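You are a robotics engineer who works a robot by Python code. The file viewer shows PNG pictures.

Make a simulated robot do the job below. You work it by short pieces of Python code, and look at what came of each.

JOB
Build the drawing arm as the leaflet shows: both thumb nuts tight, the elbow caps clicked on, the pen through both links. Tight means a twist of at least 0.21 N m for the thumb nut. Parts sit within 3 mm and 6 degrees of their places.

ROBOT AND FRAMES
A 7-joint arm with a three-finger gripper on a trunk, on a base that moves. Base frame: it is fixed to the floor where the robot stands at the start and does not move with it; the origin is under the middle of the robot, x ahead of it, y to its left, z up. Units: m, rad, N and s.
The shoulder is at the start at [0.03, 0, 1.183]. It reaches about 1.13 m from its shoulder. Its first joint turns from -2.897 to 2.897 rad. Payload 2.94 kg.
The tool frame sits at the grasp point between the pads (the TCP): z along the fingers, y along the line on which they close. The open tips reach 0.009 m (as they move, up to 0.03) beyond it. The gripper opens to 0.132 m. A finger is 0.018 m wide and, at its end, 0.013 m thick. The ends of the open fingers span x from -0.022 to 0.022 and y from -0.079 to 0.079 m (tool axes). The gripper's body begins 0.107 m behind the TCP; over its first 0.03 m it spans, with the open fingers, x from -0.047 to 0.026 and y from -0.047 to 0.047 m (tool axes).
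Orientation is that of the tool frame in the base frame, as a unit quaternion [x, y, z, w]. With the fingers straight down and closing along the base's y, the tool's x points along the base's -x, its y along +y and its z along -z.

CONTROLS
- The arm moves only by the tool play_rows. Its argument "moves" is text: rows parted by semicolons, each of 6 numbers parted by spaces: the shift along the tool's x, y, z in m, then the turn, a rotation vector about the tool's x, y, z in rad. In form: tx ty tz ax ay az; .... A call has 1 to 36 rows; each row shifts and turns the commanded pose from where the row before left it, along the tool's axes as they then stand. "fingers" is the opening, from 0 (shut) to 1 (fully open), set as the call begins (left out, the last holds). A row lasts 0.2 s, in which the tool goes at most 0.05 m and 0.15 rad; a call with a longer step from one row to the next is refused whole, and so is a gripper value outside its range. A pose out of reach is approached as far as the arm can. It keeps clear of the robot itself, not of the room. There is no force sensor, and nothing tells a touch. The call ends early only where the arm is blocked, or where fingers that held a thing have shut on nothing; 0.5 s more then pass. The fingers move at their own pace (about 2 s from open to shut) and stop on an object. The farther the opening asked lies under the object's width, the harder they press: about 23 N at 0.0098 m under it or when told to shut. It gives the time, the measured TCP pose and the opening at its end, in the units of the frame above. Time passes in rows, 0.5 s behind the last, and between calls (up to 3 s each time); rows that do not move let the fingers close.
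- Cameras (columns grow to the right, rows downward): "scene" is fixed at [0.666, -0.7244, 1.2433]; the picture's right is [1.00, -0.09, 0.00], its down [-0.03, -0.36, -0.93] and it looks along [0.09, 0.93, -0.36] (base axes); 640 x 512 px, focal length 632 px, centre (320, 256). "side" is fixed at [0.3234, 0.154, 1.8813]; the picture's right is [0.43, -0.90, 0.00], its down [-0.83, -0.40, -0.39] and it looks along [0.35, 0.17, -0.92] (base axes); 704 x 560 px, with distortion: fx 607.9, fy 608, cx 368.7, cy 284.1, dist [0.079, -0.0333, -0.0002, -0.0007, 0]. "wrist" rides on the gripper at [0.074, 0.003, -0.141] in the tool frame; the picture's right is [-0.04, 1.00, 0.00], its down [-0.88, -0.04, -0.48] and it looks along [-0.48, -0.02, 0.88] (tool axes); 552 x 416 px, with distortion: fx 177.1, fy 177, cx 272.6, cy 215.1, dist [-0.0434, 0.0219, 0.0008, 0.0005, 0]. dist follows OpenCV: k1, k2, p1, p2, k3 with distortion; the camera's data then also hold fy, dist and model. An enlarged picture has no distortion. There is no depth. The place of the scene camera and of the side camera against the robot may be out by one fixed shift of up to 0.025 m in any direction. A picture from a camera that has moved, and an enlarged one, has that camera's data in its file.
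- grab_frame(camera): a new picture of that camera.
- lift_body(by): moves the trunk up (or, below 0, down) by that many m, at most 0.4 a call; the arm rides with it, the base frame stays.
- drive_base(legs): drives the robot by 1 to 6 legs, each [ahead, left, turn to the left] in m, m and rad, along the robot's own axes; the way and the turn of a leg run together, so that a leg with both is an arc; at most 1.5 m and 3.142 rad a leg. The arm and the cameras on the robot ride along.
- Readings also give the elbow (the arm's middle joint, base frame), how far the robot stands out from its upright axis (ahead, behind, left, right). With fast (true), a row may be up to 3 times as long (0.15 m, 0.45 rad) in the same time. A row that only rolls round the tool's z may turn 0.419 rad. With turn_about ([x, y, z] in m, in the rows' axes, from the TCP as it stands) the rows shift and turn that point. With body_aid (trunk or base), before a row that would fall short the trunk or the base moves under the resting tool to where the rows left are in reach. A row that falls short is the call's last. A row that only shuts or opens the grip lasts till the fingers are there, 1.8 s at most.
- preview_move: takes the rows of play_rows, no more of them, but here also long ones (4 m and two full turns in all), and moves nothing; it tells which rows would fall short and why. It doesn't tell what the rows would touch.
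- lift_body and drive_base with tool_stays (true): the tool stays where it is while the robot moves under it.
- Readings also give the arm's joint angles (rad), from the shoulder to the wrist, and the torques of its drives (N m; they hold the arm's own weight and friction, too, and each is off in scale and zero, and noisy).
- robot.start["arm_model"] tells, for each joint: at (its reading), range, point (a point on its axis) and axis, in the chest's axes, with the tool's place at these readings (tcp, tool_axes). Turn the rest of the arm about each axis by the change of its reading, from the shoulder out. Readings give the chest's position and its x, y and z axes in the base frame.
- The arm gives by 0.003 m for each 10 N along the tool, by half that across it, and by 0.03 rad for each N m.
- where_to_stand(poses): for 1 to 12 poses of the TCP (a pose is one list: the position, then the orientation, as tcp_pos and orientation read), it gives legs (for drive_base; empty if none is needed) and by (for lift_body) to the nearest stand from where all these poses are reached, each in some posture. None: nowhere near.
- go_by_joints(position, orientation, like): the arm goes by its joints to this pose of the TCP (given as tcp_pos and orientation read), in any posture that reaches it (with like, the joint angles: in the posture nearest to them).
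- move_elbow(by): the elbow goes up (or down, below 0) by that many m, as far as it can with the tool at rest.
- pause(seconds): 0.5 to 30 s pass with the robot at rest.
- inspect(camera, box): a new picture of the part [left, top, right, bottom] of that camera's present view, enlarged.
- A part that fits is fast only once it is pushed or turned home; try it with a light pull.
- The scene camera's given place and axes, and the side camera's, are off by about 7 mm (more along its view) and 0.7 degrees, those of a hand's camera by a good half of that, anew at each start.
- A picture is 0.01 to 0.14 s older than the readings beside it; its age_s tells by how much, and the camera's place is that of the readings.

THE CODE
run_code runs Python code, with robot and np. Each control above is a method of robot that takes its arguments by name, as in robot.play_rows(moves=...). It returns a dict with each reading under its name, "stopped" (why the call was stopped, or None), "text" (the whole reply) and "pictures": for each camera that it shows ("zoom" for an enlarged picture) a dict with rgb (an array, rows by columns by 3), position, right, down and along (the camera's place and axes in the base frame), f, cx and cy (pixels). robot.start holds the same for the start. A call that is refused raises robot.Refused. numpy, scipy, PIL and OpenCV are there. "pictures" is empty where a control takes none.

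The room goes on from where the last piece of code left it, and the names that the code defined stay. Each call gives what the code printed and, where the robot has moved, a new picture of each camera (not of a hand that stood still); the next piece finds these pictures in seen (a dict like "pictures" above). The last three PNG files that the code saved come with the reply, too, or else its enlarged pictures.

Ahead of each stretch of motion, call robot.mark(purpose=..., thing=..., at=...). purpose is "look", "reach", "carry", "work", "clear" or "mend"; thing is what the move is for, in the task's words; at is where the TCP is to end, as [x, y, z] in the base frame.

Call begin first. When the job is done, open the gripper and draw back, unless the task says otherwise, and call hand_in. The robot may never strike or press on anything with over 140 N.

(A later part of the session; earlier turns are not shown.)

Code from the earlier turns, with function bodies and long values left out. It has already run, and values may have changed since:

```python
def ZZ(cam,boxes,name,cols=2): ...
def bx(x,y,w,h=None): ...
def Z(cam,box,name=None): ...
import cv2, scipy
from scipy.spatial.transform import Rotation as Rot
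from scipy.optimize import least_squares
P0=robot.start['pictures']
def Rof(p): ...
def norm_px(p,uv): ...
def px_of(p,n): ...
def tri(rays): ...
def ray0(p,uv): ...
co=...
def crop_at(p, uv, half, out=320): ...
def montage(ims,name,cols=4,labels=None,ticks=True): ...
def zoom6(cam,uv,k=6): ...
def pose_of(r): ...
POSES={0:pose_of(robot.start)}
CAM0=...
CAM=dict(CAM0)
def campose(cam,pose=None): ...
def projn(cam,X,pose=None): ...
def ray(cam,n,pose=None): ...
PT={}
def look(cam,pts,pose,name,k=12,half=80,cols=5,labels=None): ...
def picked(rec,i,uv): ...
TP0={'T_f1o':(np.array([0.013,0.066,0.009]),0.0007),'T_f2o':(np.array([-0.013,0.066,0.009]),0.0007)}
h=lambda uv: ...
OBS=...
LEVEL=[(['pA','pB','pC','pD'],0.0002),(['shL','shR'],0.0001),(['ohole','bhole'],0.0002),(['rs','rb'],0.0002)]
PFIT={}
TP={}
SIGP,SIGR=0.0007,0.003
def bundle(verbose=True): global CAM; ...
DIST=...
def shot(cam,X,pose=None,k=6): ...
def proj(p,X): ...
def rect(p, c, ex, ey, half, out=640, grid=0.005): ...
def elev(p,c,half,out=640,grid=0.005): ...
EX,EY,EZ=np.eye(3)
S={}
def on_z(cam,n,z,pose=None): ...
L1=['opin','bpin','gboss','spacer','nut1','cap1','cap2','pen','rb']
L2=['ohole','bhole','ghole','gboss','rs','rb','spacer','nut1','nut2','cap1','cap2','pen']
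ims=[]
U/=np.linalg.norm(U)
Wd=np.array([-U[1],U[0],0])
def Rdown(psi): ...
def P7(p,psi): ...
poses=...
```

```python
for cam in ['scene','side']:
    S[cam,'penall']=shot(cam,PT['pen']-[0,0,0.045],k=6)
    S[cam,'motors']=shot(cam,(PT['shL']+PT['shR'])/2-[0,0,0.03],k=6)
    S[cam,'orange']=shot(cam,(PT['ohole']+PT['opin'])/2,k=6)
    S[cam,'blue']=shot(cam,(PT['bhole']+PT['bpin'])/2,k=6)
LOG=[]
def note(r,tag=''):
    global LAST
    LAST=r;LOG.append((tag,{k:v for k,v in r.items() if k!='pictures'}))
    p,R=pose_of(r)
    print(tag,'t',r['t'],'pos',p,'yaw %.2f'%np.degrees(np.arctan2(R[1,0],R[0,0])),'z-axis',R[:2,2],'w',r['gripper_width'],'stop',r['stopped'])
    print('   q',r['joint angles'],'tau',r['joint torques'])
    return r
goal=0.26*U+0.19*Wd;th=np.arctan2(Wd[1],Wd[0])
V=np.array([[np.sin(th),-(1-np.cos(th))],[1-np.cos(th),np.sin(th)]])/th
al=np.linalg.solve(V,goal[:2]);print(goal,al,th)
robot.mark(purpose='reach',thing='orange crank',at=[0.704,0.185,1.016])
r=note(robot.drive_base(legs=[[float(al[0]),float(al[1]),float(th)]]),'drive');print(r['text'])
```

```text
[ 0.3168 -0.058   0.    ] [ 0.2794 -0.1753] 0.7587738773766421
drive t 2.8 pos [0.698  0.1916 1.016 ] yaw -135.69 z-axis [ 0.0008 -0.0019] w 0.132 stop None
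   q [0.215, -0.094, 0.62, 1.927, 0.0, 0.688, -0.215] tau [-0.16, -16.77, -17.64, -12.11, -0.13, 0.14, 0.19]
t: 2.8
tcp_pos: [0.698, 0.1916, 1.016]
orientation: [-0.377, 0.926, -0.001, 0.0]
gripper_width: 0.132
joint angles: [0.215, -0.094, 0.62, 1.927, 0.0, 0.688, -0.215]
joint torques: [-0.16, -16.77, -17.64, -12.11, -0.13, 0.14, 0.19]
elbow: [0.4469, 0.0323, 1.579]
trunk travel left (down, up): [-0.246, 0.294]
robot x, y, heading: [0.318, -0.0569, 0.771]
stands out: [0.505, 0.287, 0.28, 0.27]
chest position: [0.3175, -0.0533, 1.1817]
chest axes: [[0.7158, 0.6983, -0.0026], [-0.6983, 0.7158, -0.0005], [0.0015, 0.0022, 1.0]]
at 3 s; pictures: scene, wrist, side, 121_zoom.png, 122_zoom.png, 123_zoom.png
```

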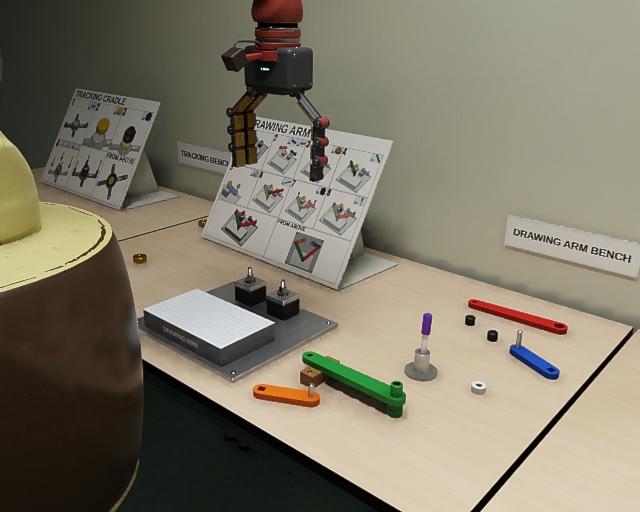

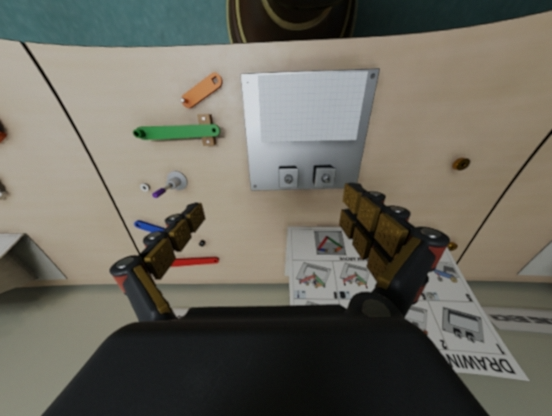

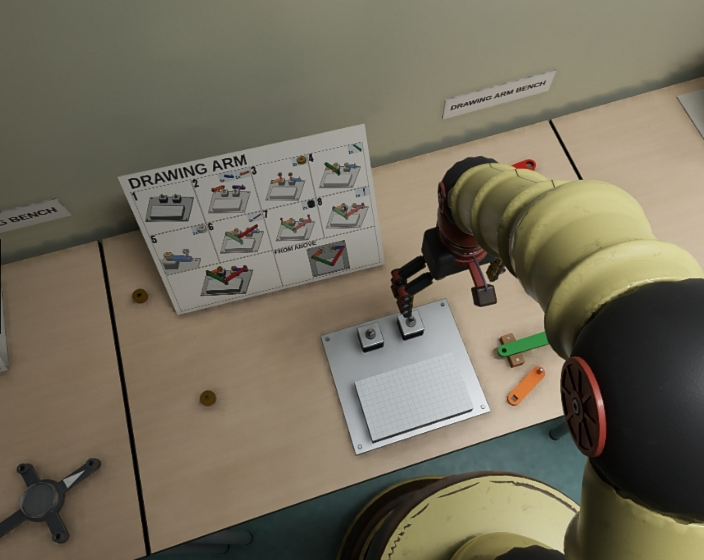

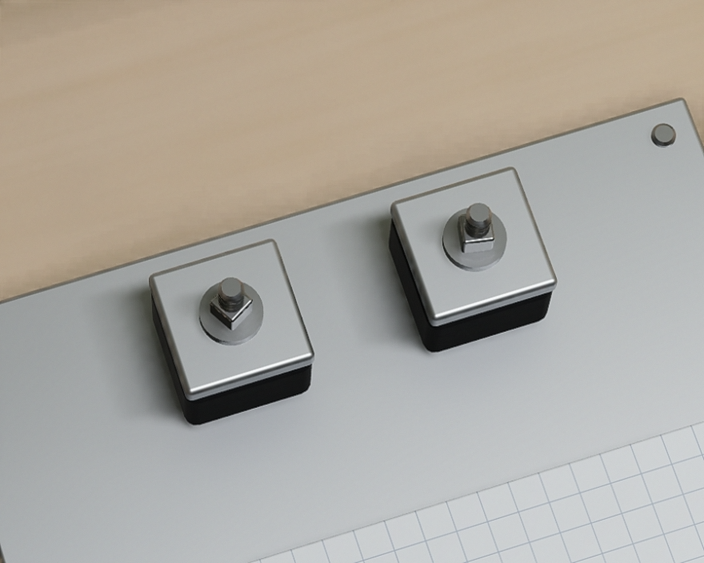

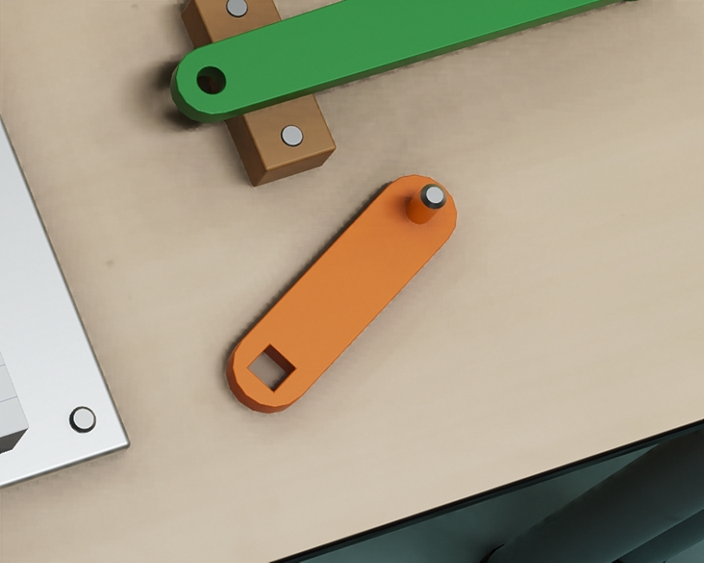

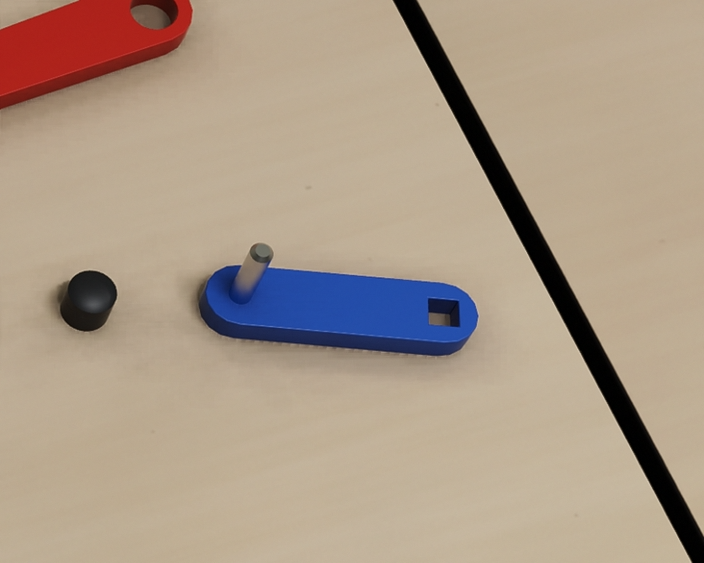

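```python
POSES[1]=pose_of(LAST);t1,R1=POSES[1];pw=seen['wrist']
print(R1.T@(pw['position']-t1),Rot.from_matrix(CAM0['wrist'][1].T@R1.T@Rof(pw)).as_rotvec())
wn=['opin','ohole','ghole','gboss','spacer','pA','pB','pC','pD','shL','shR','nut1','rs','pen','lTL']
rec=look('wrist',[PT[k] for k in wn],POSES[1],'a.png',12,60,5,wn)
Z('scene',bx(278,140,120),'b.png');None
```

```text
[ 0.0762  0.0033 -0.1411] [0.0008 0.0006 0.002 ]
at 3 s; pictures: a.png, b.png
```

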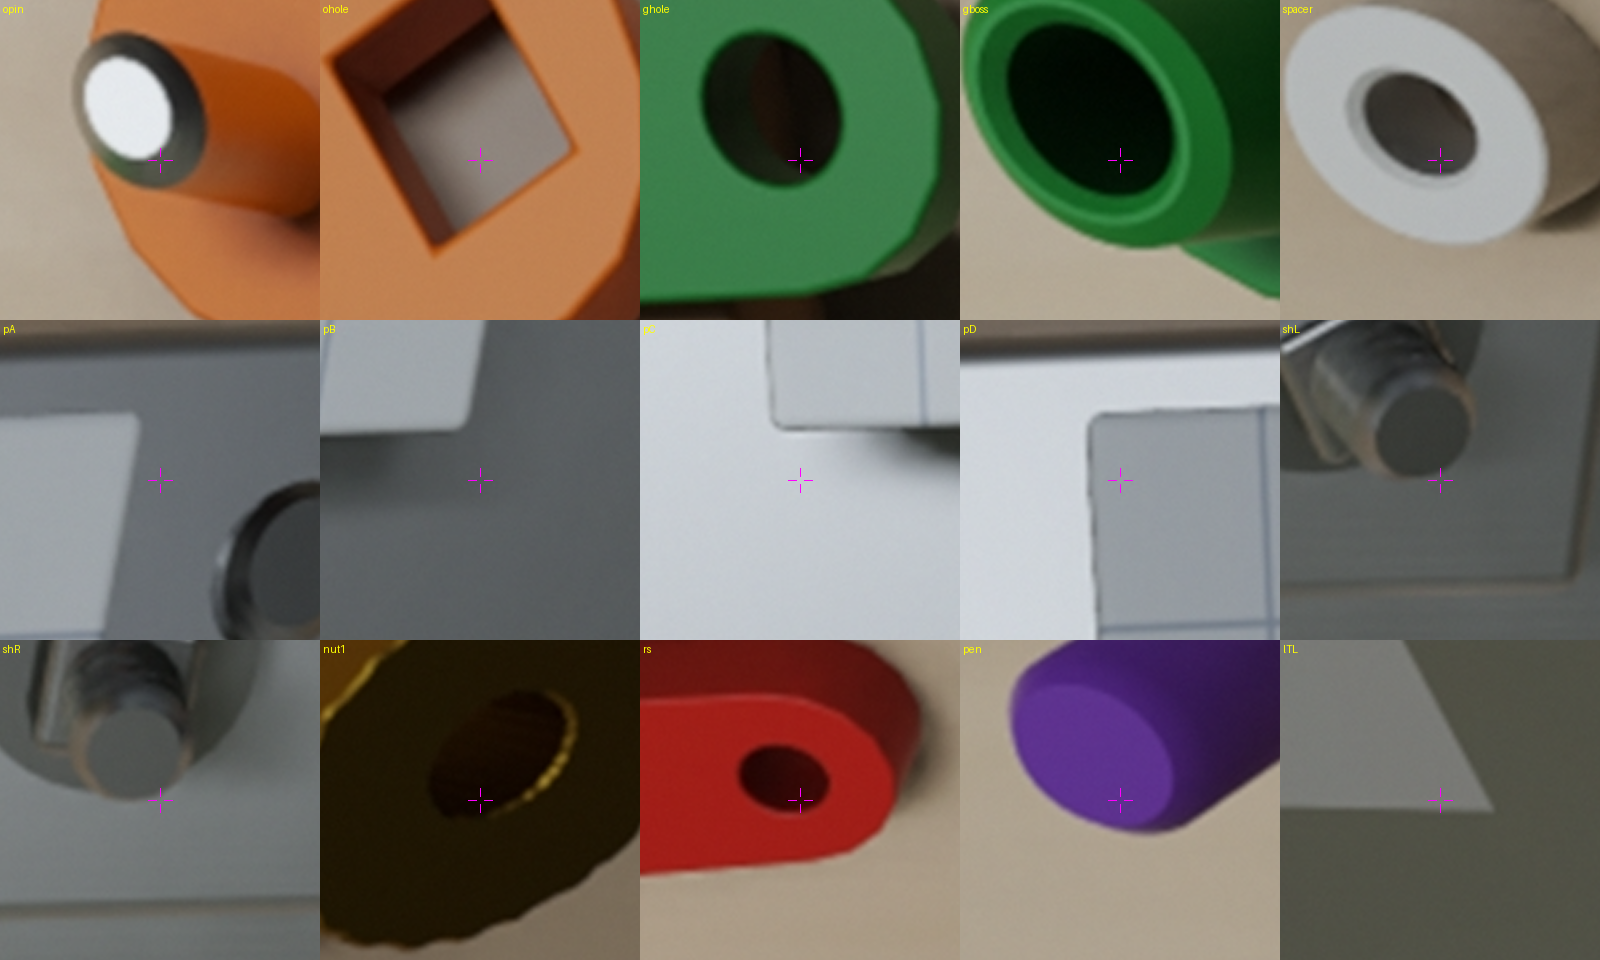

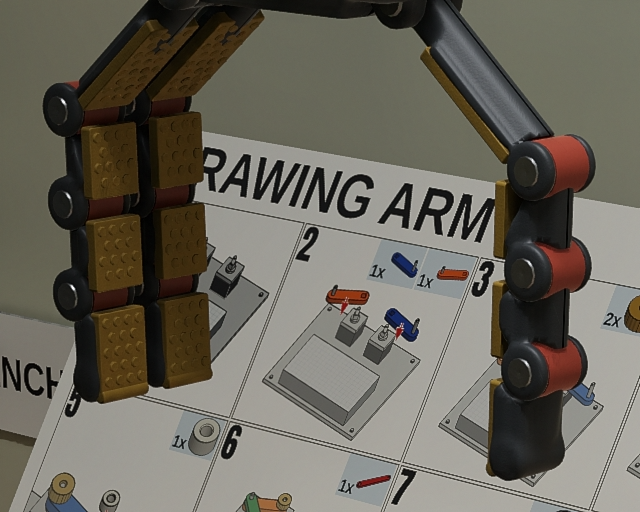

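```python
for i,uv in enumerate([(128,107.5),(451.5,106),(772,109),(1091,109.5),(1421,124),(141,412),(467,430),(773,431),(1087,414),(1423,430),(133,753),(503,754.5),(783.5,779),(1092,755),(1495,812)]):
    OBS.append(('wrist',1,wn[i],picked(rec,i,uv),(0.1 if wn[i][0] in 'pl' else 0.05)/177))
WP={0:(np.array(P0['wrist']['position']),Rof(P0['wrist'])),1:(np.array(pw['position']),Rof(pw))}
bundle()
t,R=PFIT[1]
tips=[t+R@np.array(v) for v in [(0.013,0.066,0.009),(-0.013,0.066,0.009),(0,-0.066,0.009)]]
recs=look('scene',tips,None,'a.png',12,110,3)
recd=look('side',tips,None,'b.png',12,110,3)
```

```text
cost 15.316532475508836 n 82
scene [ -1.3883   4.3865  -0.9383  -2.4088  12.252  -10.7042] [3.7889 4.8808 4.3962 1.2745 2.4627 1.138 ]
side [ 2.8    -2.4125 -6.078   9.3291 -2.4493 -1.3977] [3.8593 4.3769 4.8539 1.2481 1.6411 2.4344]
wrist [-1.821   2.4609 -0.9467 -1.0452 -8.8164 -0.9414] [0.6775 0.7342 0.8716 2.1117 2.5056 2.8264]
shift [ -2.2723  -8.5214 -12.0332]
pose 0 [ 0.07 -0.35 -0.02 -1.71 -1.37 -0.45]
pose 1 [-0.07  0.38  0.06 -1.97  0.13 -0.9 ]
bhole [1.0843 0.0287 0.7494] [2.  1.7 1.2]
bpin [1.0605 0.0946 0.7789] [1.9 1.6 1.1]
gboss [ 0.8377 -0.0457  0.7857] [1.4 1.3 1.1]
ghole [0.7351 0.0633 0.7694] [1.  1.  1.1]
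lBR [0.8106 0.3436 0.7446] [1.3 1.3 1.2]
lTL [0.6497 0.7584 1.0039] [1.8 2.1 1.2]
lTR [0.9236 0.4413 1.0041] [1.6 1.6 1. ]
nut1 [0.4221 0.5195 0.7534] [1.3 1.5 1.2]
ohole [0.665  0.0129 0.7494] [0.9 1.  1.1]
opin [ 0.7306 -0.011   0.769 ] [1.1 1.1 1.1]
pA [0.4787 0.2121 0.7789] [0.7 0.9 1.1]
pB [0.5583 0.2872 0.779 ] [0.8 0.9 1.1]
pC [0.6881 0.1495 0.7788] [0.9 0.9 1.1]
pD [0.6084 0.0745 0.7789] [0.8 0.9 1.1]
pen [0.9006 0.0513 0.8345] [1.5 1.3 1. ]
rb [1.1589 0.1612 0.7492] [2.2 1.8 1.2]
rs [1.0488 0.2627 0.7492] [1.9 1.6 1.2]
shL [0.6503 0.2987 0.8118] [0.9 1.  1. ]
shR [0.7051 0.2408 0.8118] [1. 1. 1.]
spacer [ 0.9653 -0.0019  0.7489] [1.7 1.4 1.2]
T_f1o [0.0129 0.0658 0.009 ] [0.5 0.5 0.5]
T_f2o [-0.0131  0.066   0.009 ] [0.5 0.5 0.5]
at 3 s; pictures: a.png, b.png
```

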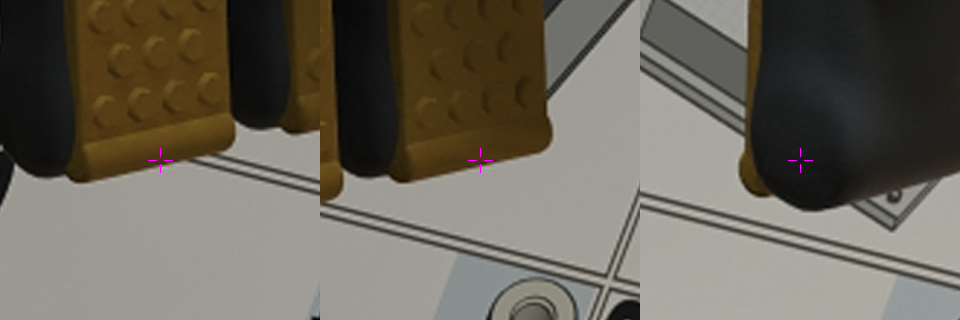

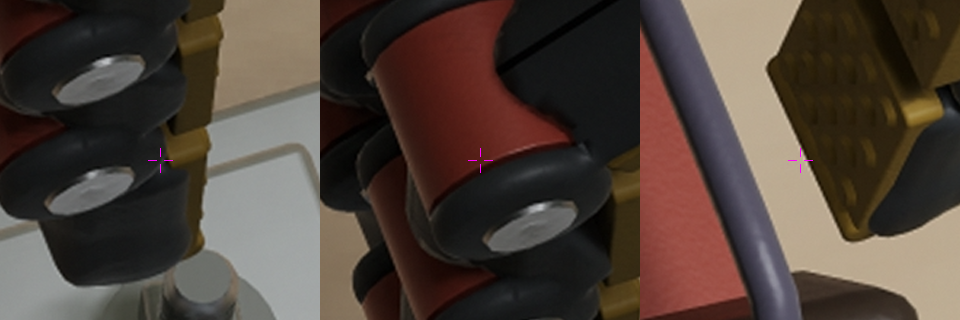

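```python
TP0['T_tho']=(np.array([0,-0.066,0.009]),0.0007)
OBS+=[('scene',1,'T_f1o',picked(recs,0,(157,166)),0.25/620),('scene',1,'T_f2o',picked(recs,1,(478,166)),0.25/620),('side',1,'T_tho',picked(recd,2,(808,153)),0.3/620)]
import inspect as _i
def bundle(verbose=True,pts=False):
    global CAM
    pn=sorted({o[2] for o in OBS if not o[2].startswith('T_')});tn=sorted({o[2] for o in OBS if o[2].startswith('T_')})
    ps=sorted({o[1] for o in OBS if o[1] is not None});cams=['scene','side','wrist']
    for k in pn:
        if k not in PT: PT[k]=tri([ray(o[0],o[3],POSES.get(o[1])) for o in OBS if o[2]==k])[0]
    x0=np.r_[np.zeros(21),np.zeros(6*len(ps)),np.concatenate([PT[k] for k in pn]),np.concatenate([TP0[k][0] for k in tn])]
    def unpack(x):
        C={c:(CAM0[c][0]+x[6*i:6*i+3]+(x[18:21] if c!='wrist' else 0),CAM0[c][1]@Rot.from_rotvec(x[6*i+3:6*i+6]).as_matrix()) for i,c in enumerate(cams)}
        Q={p:(POSES[p][0]+x[21+6*i:24+6*i],Rot.from_rotvec(x[24+6*i:27+6*i]).as_matrix()@POSES[p][1]) for i,p in enumerate(ps)}
        o=21+6*len(ps);X=dict(zip(pn+tn,x[o:].reshape(-1,3)));return C,Q,X
    def res(x):
        C,Q,X=unpack(x);r=[]
        for cam,pid,k,n,s in OBS:
            t,R=C[cam];Y=X[k]
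            if cam=='wrist':
                if not k.startswith('T_'): Y=Q[pid][1].T@(Y-Q[pid][0])
            elif k.startswith('T_'): Y=Q[pid][0]+Q[pid][1]@Y
            Y=R.T@(Y-t);r+=list((Y[:2]/Y[2]-n)/s)
        for i,c in enumerate(cams):
            f=0.55 if c=='wrist' else 1
            r+=list(CAM0[c][1].T@x[6*i:6*i+3]/(f*np.array([0.005,0.005,0.009])))+list(x[6*i+3:6*i+6]/(f*0.009))
        r+=list(x[18:21]/0.012)
        for i in range(len(ps)): r+=list(x[21+6*i:24+6*i]/SIGP)+list(x[24+6*i:27+6*i]/SIGR)
        for k in tn: r+=list((X[k]-TP0[k][0])/TP0[k][1])
        for g,s in LEVEL:
            z=np.array([X[k][2] for k in g]);r+=list((z-z.mean())/s)
        for a,b,d in DIST: r.append((np.linalg.norm((X[a]-X[b])[:2])-d)/0.00015)
        return np.array(r)
    s=least_squares(res,x0,x_scale=0.001,loss='soft_l1',f_scale=2.5)
    C,Q,X=unpack(s.x);CAM=C;PFIT.update(Q)
    for k in pn: PT[k]=X[k]
    for k in tn: TP[k]=X[k]
    r=res(s.x);sd=np.sqrt(np.diag(np.linalg.inv(s.jac.T@s.jac)))
    if verbose:
        print('cost',s.cost,'n',len(r)-len(x0))
        print('wrist',s.x[12:18]*1000,sd[12:18]*1000)
        for i,p in enumerate(ps): print('pose',p,np.round(s.x[21+6*i:27+6*i]*1000,2))
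        for i,o in enumerate(OBS):
            if np.abs(r[2*i:2*i+2]).max()>2.5: print('resid',o[:3],r[2*i:2*i+2])
        o=21+6*len(ps)
        if pts:
            for i,k in enumerate(pn+tn): print(k,X[k],np.round(sd[o+3*i:o+3*i+3]*1000,1))
SIGP,SIGR=0.0005,0.002
bundle(pts=True)
def yaw_of(v): return np.degrees(np.arctan2(v[1],v[0]))
def dirv(a): return np.array([np.cos(np.radians(a)),np.sin(np.radians(a)),0])
def foot(im,c,half,g,psi,w):
    out=im.shape[0];R=Rdown(psi)
    for (x0,x1,s) in [(-.009,.009,-1),(.004,.022,1),(-.022,-.004,1)]:
        P=[g+R@np.array([x,s*y,0]) for x,y in [(x0,w/2),(x1,w/2),(x1,w/2+.013),(x0,w/2+.013)]]
        q=np.array([[out/2+(p[0]-c[0])*out/2/half,out/2-(p[1]-c[1])*out/2/half] for p in P]).round().astype(np.int32)
        cv2.polylines(im,[q],True,(0,255,255),1)
    return im
do=PT['opin']-PT['ohole'];ao=yaw_of(do);go=PT['ohole']+0.025*dirv(ao)
db=PT['bpin']-PT['bhole'];ab=yaw_of(db);gb=PT['bhole']+0.025*dirv(ab)
print(ao,ab,go,gb)
c=go+[0,0,0.01]
montage([foot(rect(S['side','orange'],c,EX,EY,0.07,640,0.01),c,0.07,go,ao+180,0.036),foot(rect(S['side','blue'],gb,EX,EY,0.07,640,0.01),gb,0.07,gb,ab+180,0.04)],'a.png',2,ticks=False)
```

```text
cost 22.353057708498188 n 95
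wrist [-1.6264  2.375  -1.6006 -1.2203 -9.4976 -0.5097] [0.5387 0.5447 0.5798 1.5789 1.8953 2.1812]
pose 0 [-0.25 -0.53 -0.   -1.45 -0.89 -0.17]
pose 1 [ 0.25  0.55  0.02 -0.88  0.37 -0.4 ]
bhole [1.0859 0.0285 0.7487] [0.8 1.3 0.7]
bpin [1.0621 0.0945 0.7784] [0.7 1.3 0.8]
gboss [ 0.8386 -0.0461  0.7851] [0.7 0.9 0.7]
ghole [0.7357 0.0632 0.7688] [0.6 0.8 0.7]
lBR [0.8115 0.3443 0.7441] [0.8 0.9 0.8]
lTL [0.6502 0.7602 1.0045] [1.5 0.8 1. ]
lTR [0.9249 0.4421 1.0045] [0.9 1.  0.8]
nut1 [0.4219 0.5209 0.7531] [1.  0.8 0.9]
ohole [0.6654 0.0127 0.7487] [0.6 0.7 0.7]
opin [ 0.7312 -0.0113  0.7683] [0.7 0.8 0.7]
pA [0.4786 0.2125 0.7784] [0.6 0.7 0.7]
pB [0.5584 0.2879 0.7785] [0.7 0.7 0.7]
pC [0.6886 0.1496 0.7783] [0.6 0.7 0.7]
pD [0.6087 0.0743 0.7783] [0.6 0.7 0.7]
pen [0.9017 0.0511 0.834 ] [0.6 1.  0.7]
rb [1.1607 0.1614 0.7487] [0.7 1.5 0.8]
rs [1.0504 0.2632 0.7487] [0.8 1.3 0.8]
shL [0.6507 0.2993 0.8114] [0.7 0.7 0.7]
shR [0.7057 0.2412 0.8114] [0.6 0.7 0.7]
spacer [ 0.9666 -0.0022  0.7482] [0.7 1.1 0.7]
T_f1o [0.013  0.066  0.0092] [0.4 0.5 0.5]
T_f2o [-0.0132  0.0661  0.0092] [0.4 0.5 0.5]
T_tho [-0.0003 -0.0669  0.0086] [0.6 0.6 0.7]
-20.096894981561313 109.88399576699412 [0.6889 0.0041 0.7487] [1.0774 0.0521 0.7487]
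at 3 s; pictures: a.png
```

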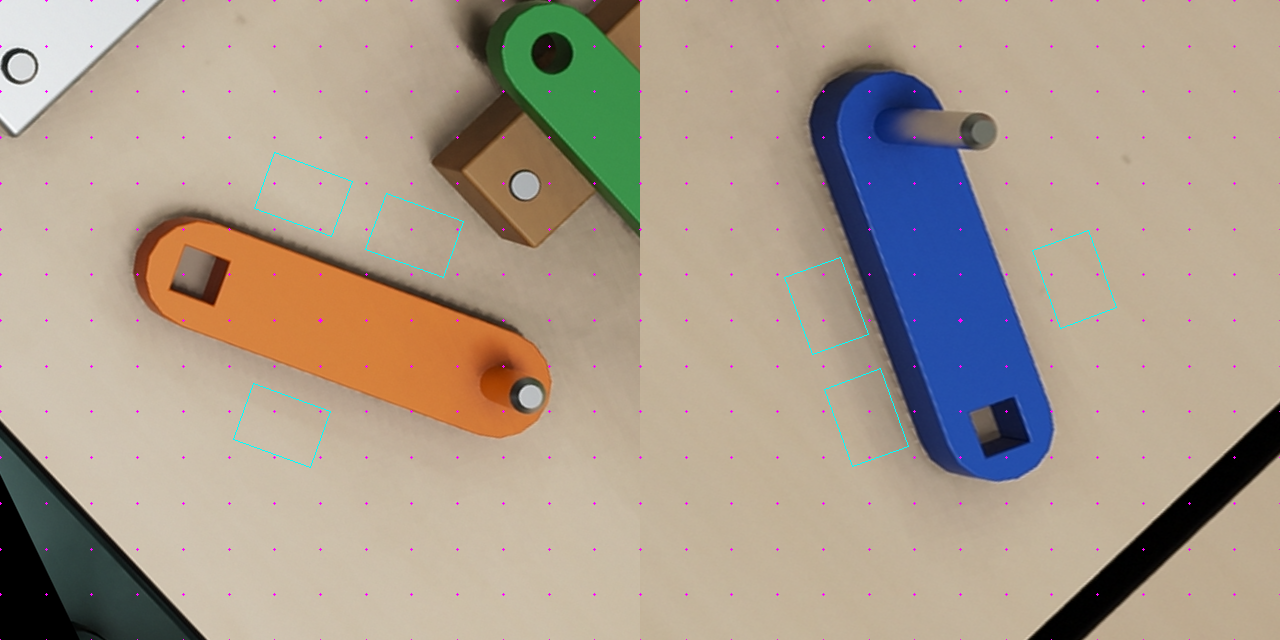

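```python
ZT=0.7387
CMD=[PFIT[1][0].copy(),PFIT[1][1].copy()];PSI=[yaw_of(CMD[1][:,0])%360]
def rows_of(poses,start=None):
    p,R=start or CMD;rows=[]
    for q,Q in poses:
        rows.append(np.r_[R.T@(q-p),Rot.from_matrix(R.T@Q).as_rotvec()]);p,R=q,Q
    return np.array(rows)
def txt(rows): return '; '.join(' '.join('%.6f'%v for v in r) for r in rows)
def curve(pts,rad=0.05):
    pts=[np.array(p,float) for p in pts];out=[pts[0]]
    for i in range(1,len(pts)-1):
        a,b,c=pts[i-1],pts[i],pts[i+1];la,lc=np.linalg.norm(a-b),np.linalg.norm(c-b)
        ra=min(rad,la*(0.7 if i==1 else 0.5));rc=min(rad,lc*(0.7 if i==len(pts)-2 else 0.5))
        A=b+(a-b)/la*ra;C=b+(c-b)/lc*rc
        for t in np.linspace(0,1,20): out.append((1-t)**2*A+2*t*(1-t)*b+t*t*C)
    out.append(pts[-1]);out=np.array(out)
    s=np.r_[0,np.cumsum(np.linalg.norm(np.diff(out,axis=0),axis=1))]
    return out,s
def trap(t,a=0.25):
    t=np.clip(t,0,1);v=1/(1-a)
    return np.where(t<a,v*t*t/2/a,np.where(t>1-a,1-v*(1-t)**2/2/a,v*(t-a/2)))
def plan(pts,psi=None,n=None,v=0.04,turn=(0,1),tilt=None,rad=0.05,a=0.25):
    psi=PSI[0] if psi is None else psi
    out,s=curve([CMD[0]]+list(pts),rad);dpsi=psi-PSI[0]
    if n is None: n=int(np.ceil(max(s[-1]/v/(1-a),abs(np.radians(dpsi))/0.143/0.88/(turn[1]-turn[0]),2)))
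    T=np.arange(1,n+1)/n;f=trap(T,a);g=trap((T-turn[0])/(turn[1]-turn[0]),0.12)
    e0=Rot.from_matrix(CMD[1]@Rdown(PSI[0]).T).as_rotvec();e1=np.zeros(3) if tilt is None else (e0 if isinstance(tilt,str) else np.array(tilt))
    poses=[(np.array([np.interp(fi*s[-1],s,out[:,j]) for j in range(3)]),Rot.from_rotvec(e0*(1-gi)+e1*gi).as_matrix()@Rdown(PSI[0]+gi*dpsi)) for fi,gi in zip(f,g)]
    return poses,psi
HIST=[]
def run(pl,w=None,tag='',pre=0,post=0):
    poses,psi=pl;poses=[tuple(CMD)]*pre+list(poses);poses=poses+[poses[-1]]*post
    rows=rows_of(poses);kw={} if w is None else {'fingers':float(np.clip(w/0.132,0,1))}
    for i in range(0,len(rows),36):
        r=robot.play_rows(moves=txt(rows[i:i+36]),**kw)
        if r['stopped']: note(r,tag);print(r['text']);raise RuntimeError('stopped')
    CMD[0],CMD[1]=poses[-1][0].copy(),poses[-1][1].copy();PSI[0]=psi
    note(r,tag);p,R=pose_of(r);c=from_cam(r['pictures']['wrist']) if 'wrist' in r['pictures'] else from_cam(robot.grab_frame(camera='wrist')['pictures']['wrist'])
    HIST.append((tag,tuple(CMD),(p,R),c))
    print('   read-cmd',np.round((p-CMD[0])*1000,2),np.round(Rot.from_matrix(R@CMD[1].T).as_rotvec()*1000,1),' cam-cmd',np.round((c[0]-CMD[0])*1000,2),np.round(Rot.from_matrix(c[1]@CMD[1].T).as_rotvec()*1000,1))
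    return r
HE=(np.array([0.07615,0.003,-0.14125]),CAM0['wrist'][1]@Rot.from_rotvec([0.0004,0.0003,0.001]).as_matrix())
def from_cam(p):
    R=Rof(p)@HE[1].T;return np.array(p['position'])-R@HE[0],R
def prev(pl): 
    rows=rows_of(pl[0]);print(len(rows),'rows',np.linalg.norm(rows[:,:3],axis=1).max(),np.linalg.norm(rows[:,3:],axis=1).max());print(robot.preview_move(moves=txt(rows[:36]))['text'])
for nm,p,ps in [('nut2',[0.537,0.748,0.77],[223]),('red',[1.105,0.212,0.77],[137,317]),('blue',[1.077,0.052,0.77],[290])]:
    for a_ in ps: print(nm,a_);prev(plan([p],a_))
pl=plan([[go[0],go[1],0.89],[go[0],go[1],0.815]],ao+180,turn=(0,0.85));prev(pl)
```

```text
nut2 223
21 rows 0.03992909179332458 0.0012202369525134808
every row is in reach
red 137
16 rows 0.03964801872440145 0.10819362630092039
every row is in reach
red 317
16 rows 0.03964801872440145 0.11493119597645267
every row is in reach
blue 290
16 rows 0.03940693189315846 0.0814625929051756
every row is in reach
11 rows 0.03560882474753591 0.1365620506286754
every row is in reach
at 3 s; pictures: scene, wrist, side
```

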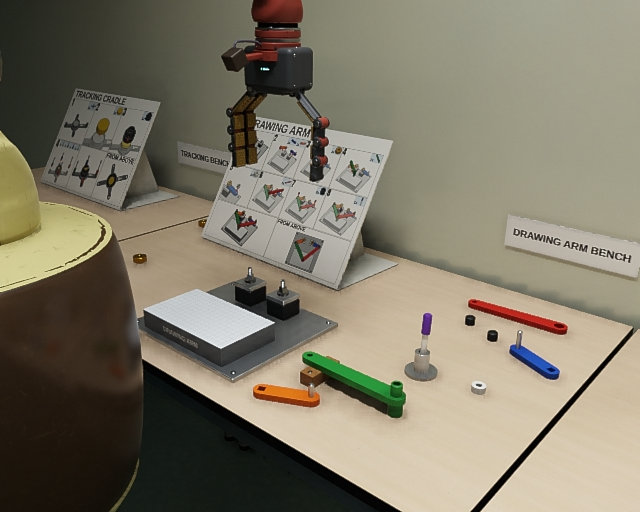

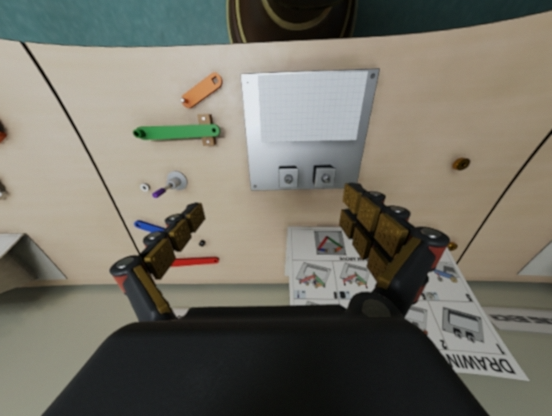

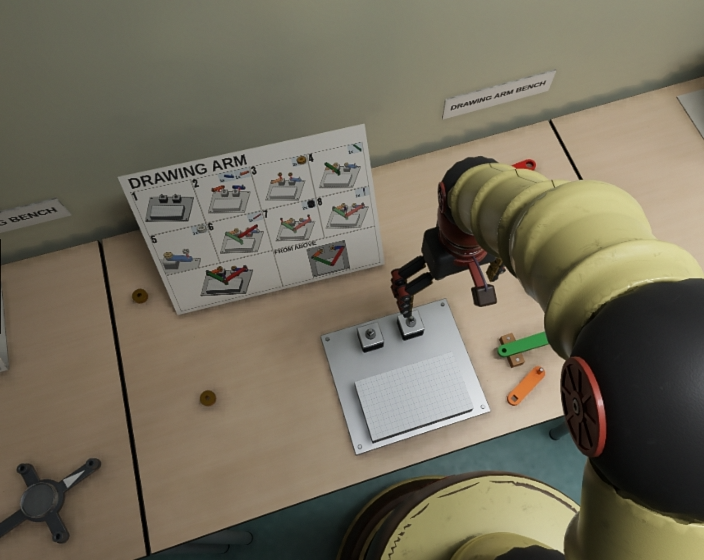

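```python
def mark(pu,th,at): robot.mark(purpose=pu,thing=th,at=[round(float(v),4) for v in at])
mark('reach','orange crank',[go[0],go[1],0.80])
r=run(plan([[go[0],go[1],0.88],[go[0],go[1],0.80]],ao+180,turn=(0,0.85)),0.036,'pre-orange')
```

```text
pre-orange t 6.0 pos [0.687  0.0036 0.7981] yaw 159.96 z-axis [-0.0032  0.0046] w 0.0363 stop None
   q [0.679, 0.145, 0.939, 1.909, 0.04, 0.148, 0.403] tau [0.2, -19.07, -15.63, -5.32, -0.3, 0.11, 0.23]
   read-cmd [-1.89 -0.53 -1.9 ] [4.6 3.2 1.1]  cam-cmd [ 1.55 -3.63 -0.42] [4.6 4.9 2. ]
at 6 s; pictures: scene, wrist, side
```

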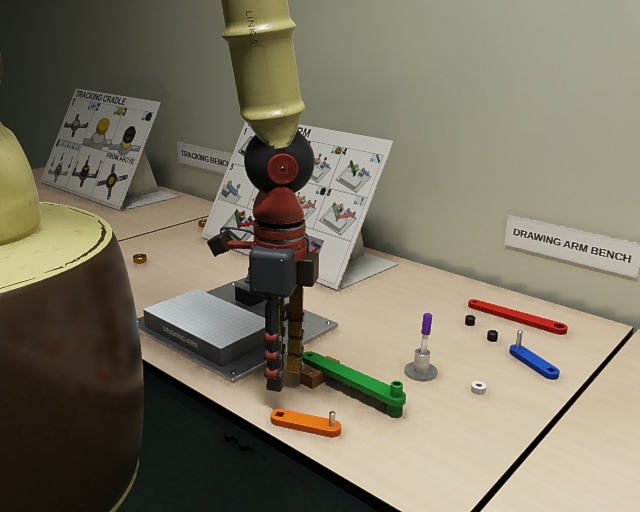

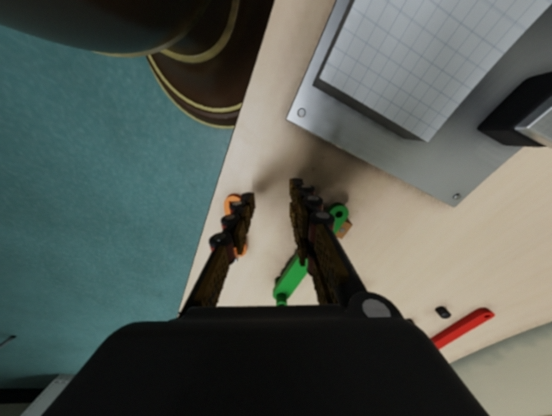

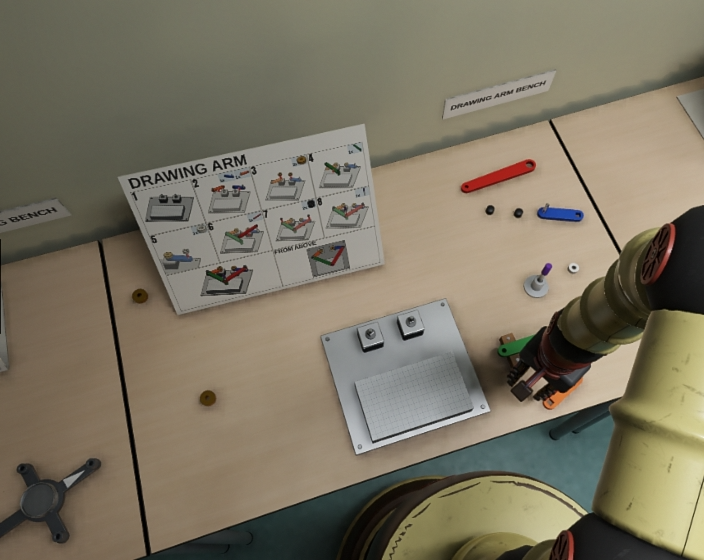

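```python
print(LAST['text'])
POSES[2]=pose_of(LAST);WP[2]=(np.array(seen['wrist']['position']),Rof(seen['wrist']))
print(POSES[2][1].T@(WP[2][0]-POSES[2][0]), LAST['pictures']['wrist']['position'],seen['wrist']['position'])
wn=['ghole','gboss','pC','pD','rs']
rec=look('wrist',[PT[k] for k in wn],POSES[2],'a.png',6,60,5,wn)
ZZ('scene',[bx(300,405,106),bx(283,375,53)],'b.png')
Z('side',bx(555,390,80),'c.png');None
```

```text
t: 6.0
tcp_pos: [0.687, 0.0036, 0.7981]
orientation: [0.174, 0.985, 0.002, -0.002]
gripper_width: 0.0363
joint angles: [0.679, 0.145, 0.939, 1.909, 0.04, 0.148, 0.403]
joint torques: [0.2, -19.07, -15.63, -5.32, -0.3, 0.11, 0.23]
elbow: [0.582, -0.0111, 1.474]
joints allow a turn about the tool's z of: [5.411, -3.316]
trunk travel left (down, up): [-0.246, 0.294]
robot x, y, heading: [0.3177, -0.0571, 0.771]
stands out: [0.368, 0.287, 0.277, 0.283]
chest position: [0.3189, -0.053, 1.1818]
chest axes: [[0.7161, 0.698, -0.0029], [-0.698, 0.7161, 0.001], [0.0028, 0.0013, 1.0]]
Traceback (most recent call last):
  File "code20", line 4, in <module>
    print(POSES[2][1].T@(WP[2][0]-POSES[2][0]), LAST['pictures']['wrist']['position'],seen['wrist']['position'])
                                                ~~~~~~~~~~~~~~~~^^^^^^^^^
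KeyError: 'wrist'
at 6 s; pictures: none, as the robot has not moved
```

```python
g=robot.grab_frame(camera='wrist');print(g['text'])
print(POSES[2][1].T@(WP[2][0]-POSES[2][0]), g['pictures']['wrist']['position'],seen['wrist']['position'])
wn=['ghole','gboss','pC','pD','rs']
rec=look('wrist',[PT[k] for k in wn],POSES[2],'a.png',6,60,5,wn)
ZZ('scene',[bx(300,405,106),bx(283,375,53)],'b.png')
Z('side',bx(555,390,80),'c.png');None
```

```text
taken
[ 0.0716  0.0013 -0.1429] [0.6206 0.0287 0.9413] [0.6206 0.0287 0.9413]
at 6 s; pictures: a.png, b.png, c.png
```

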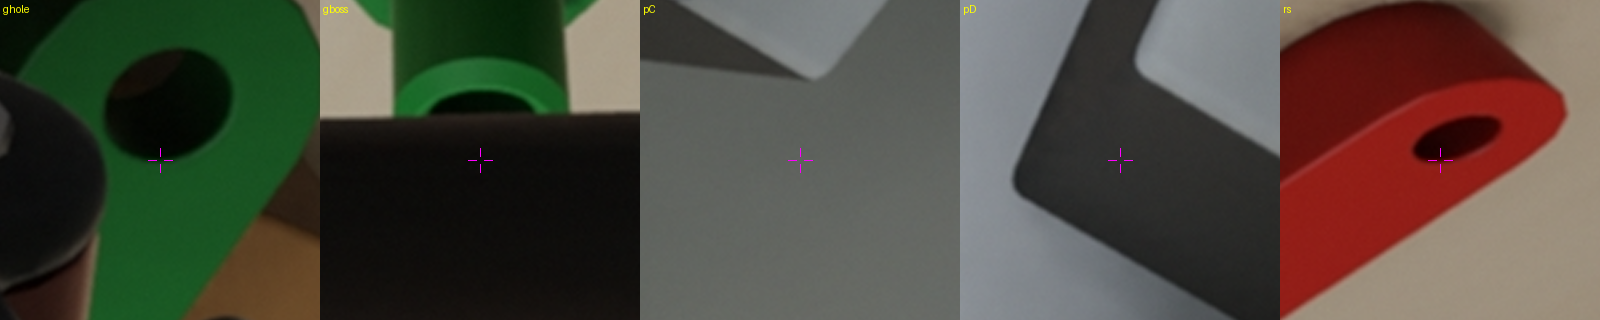

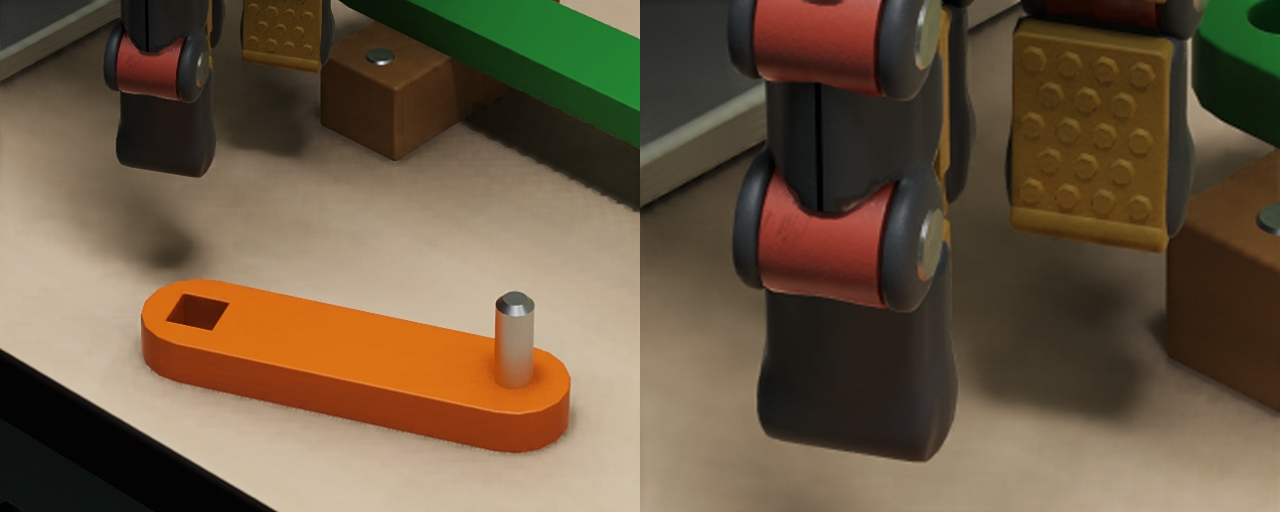

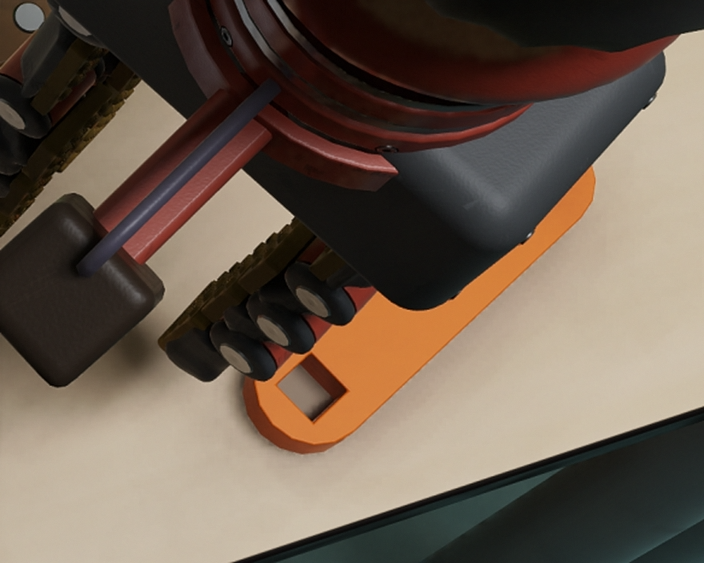

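```python
for i,uv,s in [(0,(169,104),0.06),(2,(817,83),0.12),(3,(1131,69),0.12),(4,(1457.5,138),0.06)]:
    OBS.append(('wrist',2,wn[i],picked(rec,i,uv),s/177))
HE=(np.array([0.074,0.003,-0.141]),HE[1])
READ={k:POSES[k] for k in POSES}
CAM0['wrist']=HE
for k in WP:
    R=WP[k][1]@HE[1].T;POSES[k]=(WP[k][0]-R@HE[0],R)
SIGP,SIGR=0.002,0.003
bundle()
for k in POSES: print(k,'fit-read',(PFIT[k][0]-READ[k][0])*1000,Rot.from_matrix(PFIT[k][1]@READ[k][1].T).as_rotvec()*1000)
PT['sD']=on_z('side',norm_px(S['side','orange'],(83.5,419))[0],0.747);PT['sC']=on_z('side',norm_px(S['side','motors'],(664,133))[0],0.747)
PT['sB']=PT['sC']-0.222*U;PT['sA']=PT['sD']-0.222*U
sn=['sA','sB','sC','sD']
ra=look('scene',[PT[k] for k in sn],None,'a.png',12,80,4,sn);rb_=look('side',[PT[k] for k in sn],None,'b.png',12,80,4,sn)
rc=look('wrist',[PT[k] for k in sn[2:]],PFIT[2],'c.png',6,60,4,sn[2:])
```

```text
cost 20.321833753310827 n 103
wrist [ 0.5296  2.1738 -2.1501 -1.0564 -9.0462 -2.297 ] [0.5561 0.6236 0.5884 1.8689 2.386  2.9118]
pose 0 [-0.03 -1.24 -0.02 -0.91 -0.98 -0.44]
pose 1 [ 0.09  1.62  0.22 -1.48 -0.9   0.48]
pose 2 [ 0.03 -0.08  0.09 -1.14  0.85 -0.37]
0 fit-read [-2.0556 -1.5928  0.4589] [-1.6674 -1.3431  0.2957]
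1 fit-read [-1.7155  0.2946  0.3472] [-1.1736 -0.1436 -0.3051]
2 fit-read [ 1.4615 -2.4409  1.8297] [-1.2081  2.4961  0.5517]
at 6 s; pictures: a.png, b.png, c.png
```

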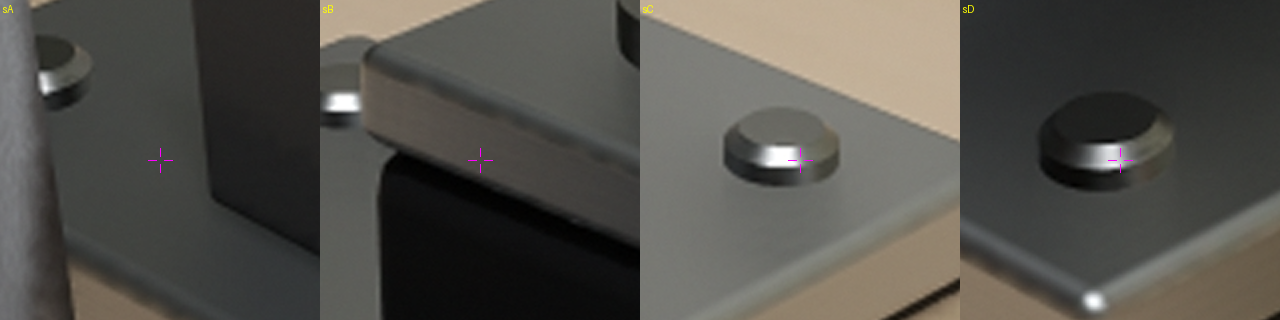

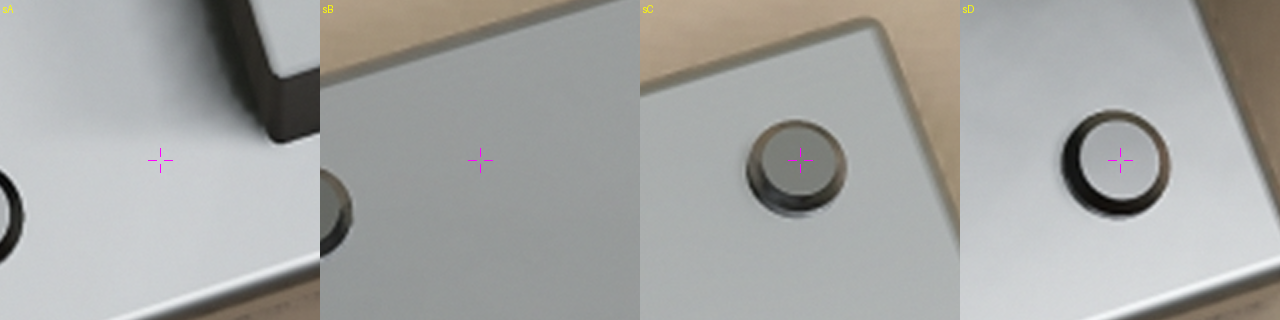

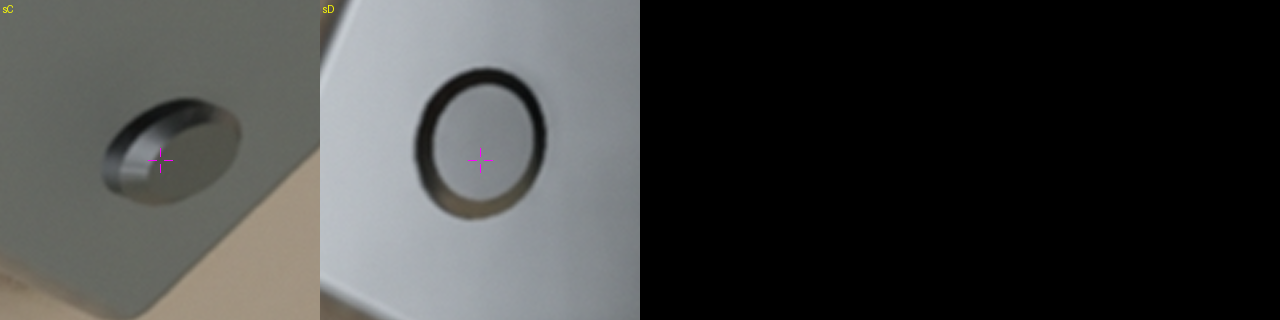

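```python
OBS+=[('scene',None,'sC',picked(ra,2,(783,125)),.08/620),('scene',None,'sD',picked(ra,3,(1107,119)),.08/620),('side',None,'sC',picked(rb_,2,(799,161)),.08/620),('side',None,'sD',picked(rb_,3,(1120,160)),.08/620),
('wrist',2,'sC',picked(rc,0,(195,163)),.08/177),('wrist',2,'sD',picked(rc,1,(483,142)),.05/177)]
LEVEL.append((['sC','sD'],0.0001))
bundle()
t,R=PFIT[2];tt=[(0.013,0.018,0.028),(-0.013,0.018,0.028),(0,-0.018,0.028)]
tips=[t+R@np.array(v) for v in tt]
p=Z('scene',bx(300,405,106))
oh=on_z('scene',norm_px(p,(198,312))[0],PT['ohole'][2]);op=on_z('scene',norm_px(p,(515,299))[0],PT['opin'][2]);print(oh,op)
ra=look('scene',tips+[oh,op],None,'a.png',12,110,5);rb_=look('side',tips+[oh],None,'b.png',12,110,5);rc=look('wrist',tips,PFIT[2],'c.png',6,80,5)
```

```text
cost 22.3287038598654 n 111
wrist [ 0.5196  2.2364 -2.1143 -1.1583 -9.2859 -2.4363] [0.5517 0.6166 0.5858 1.8062 2.3294 2.9015]
pose 0 [-0.04 -1.23  0.05 -0.91 -0.84 -0.48]
pose 1 [ 0.09  1.58  0.2  -1.59 -0.57  0.48]
pose 2 [ 0.04 -0.06  0.04 -1.53  0.49 -0.33]
[ 0.6855 -0.0487  0.7491] [ 0.7494 -0.0773  0.7688]
at 6 s; pictures: a.png, b.png, c.png
```

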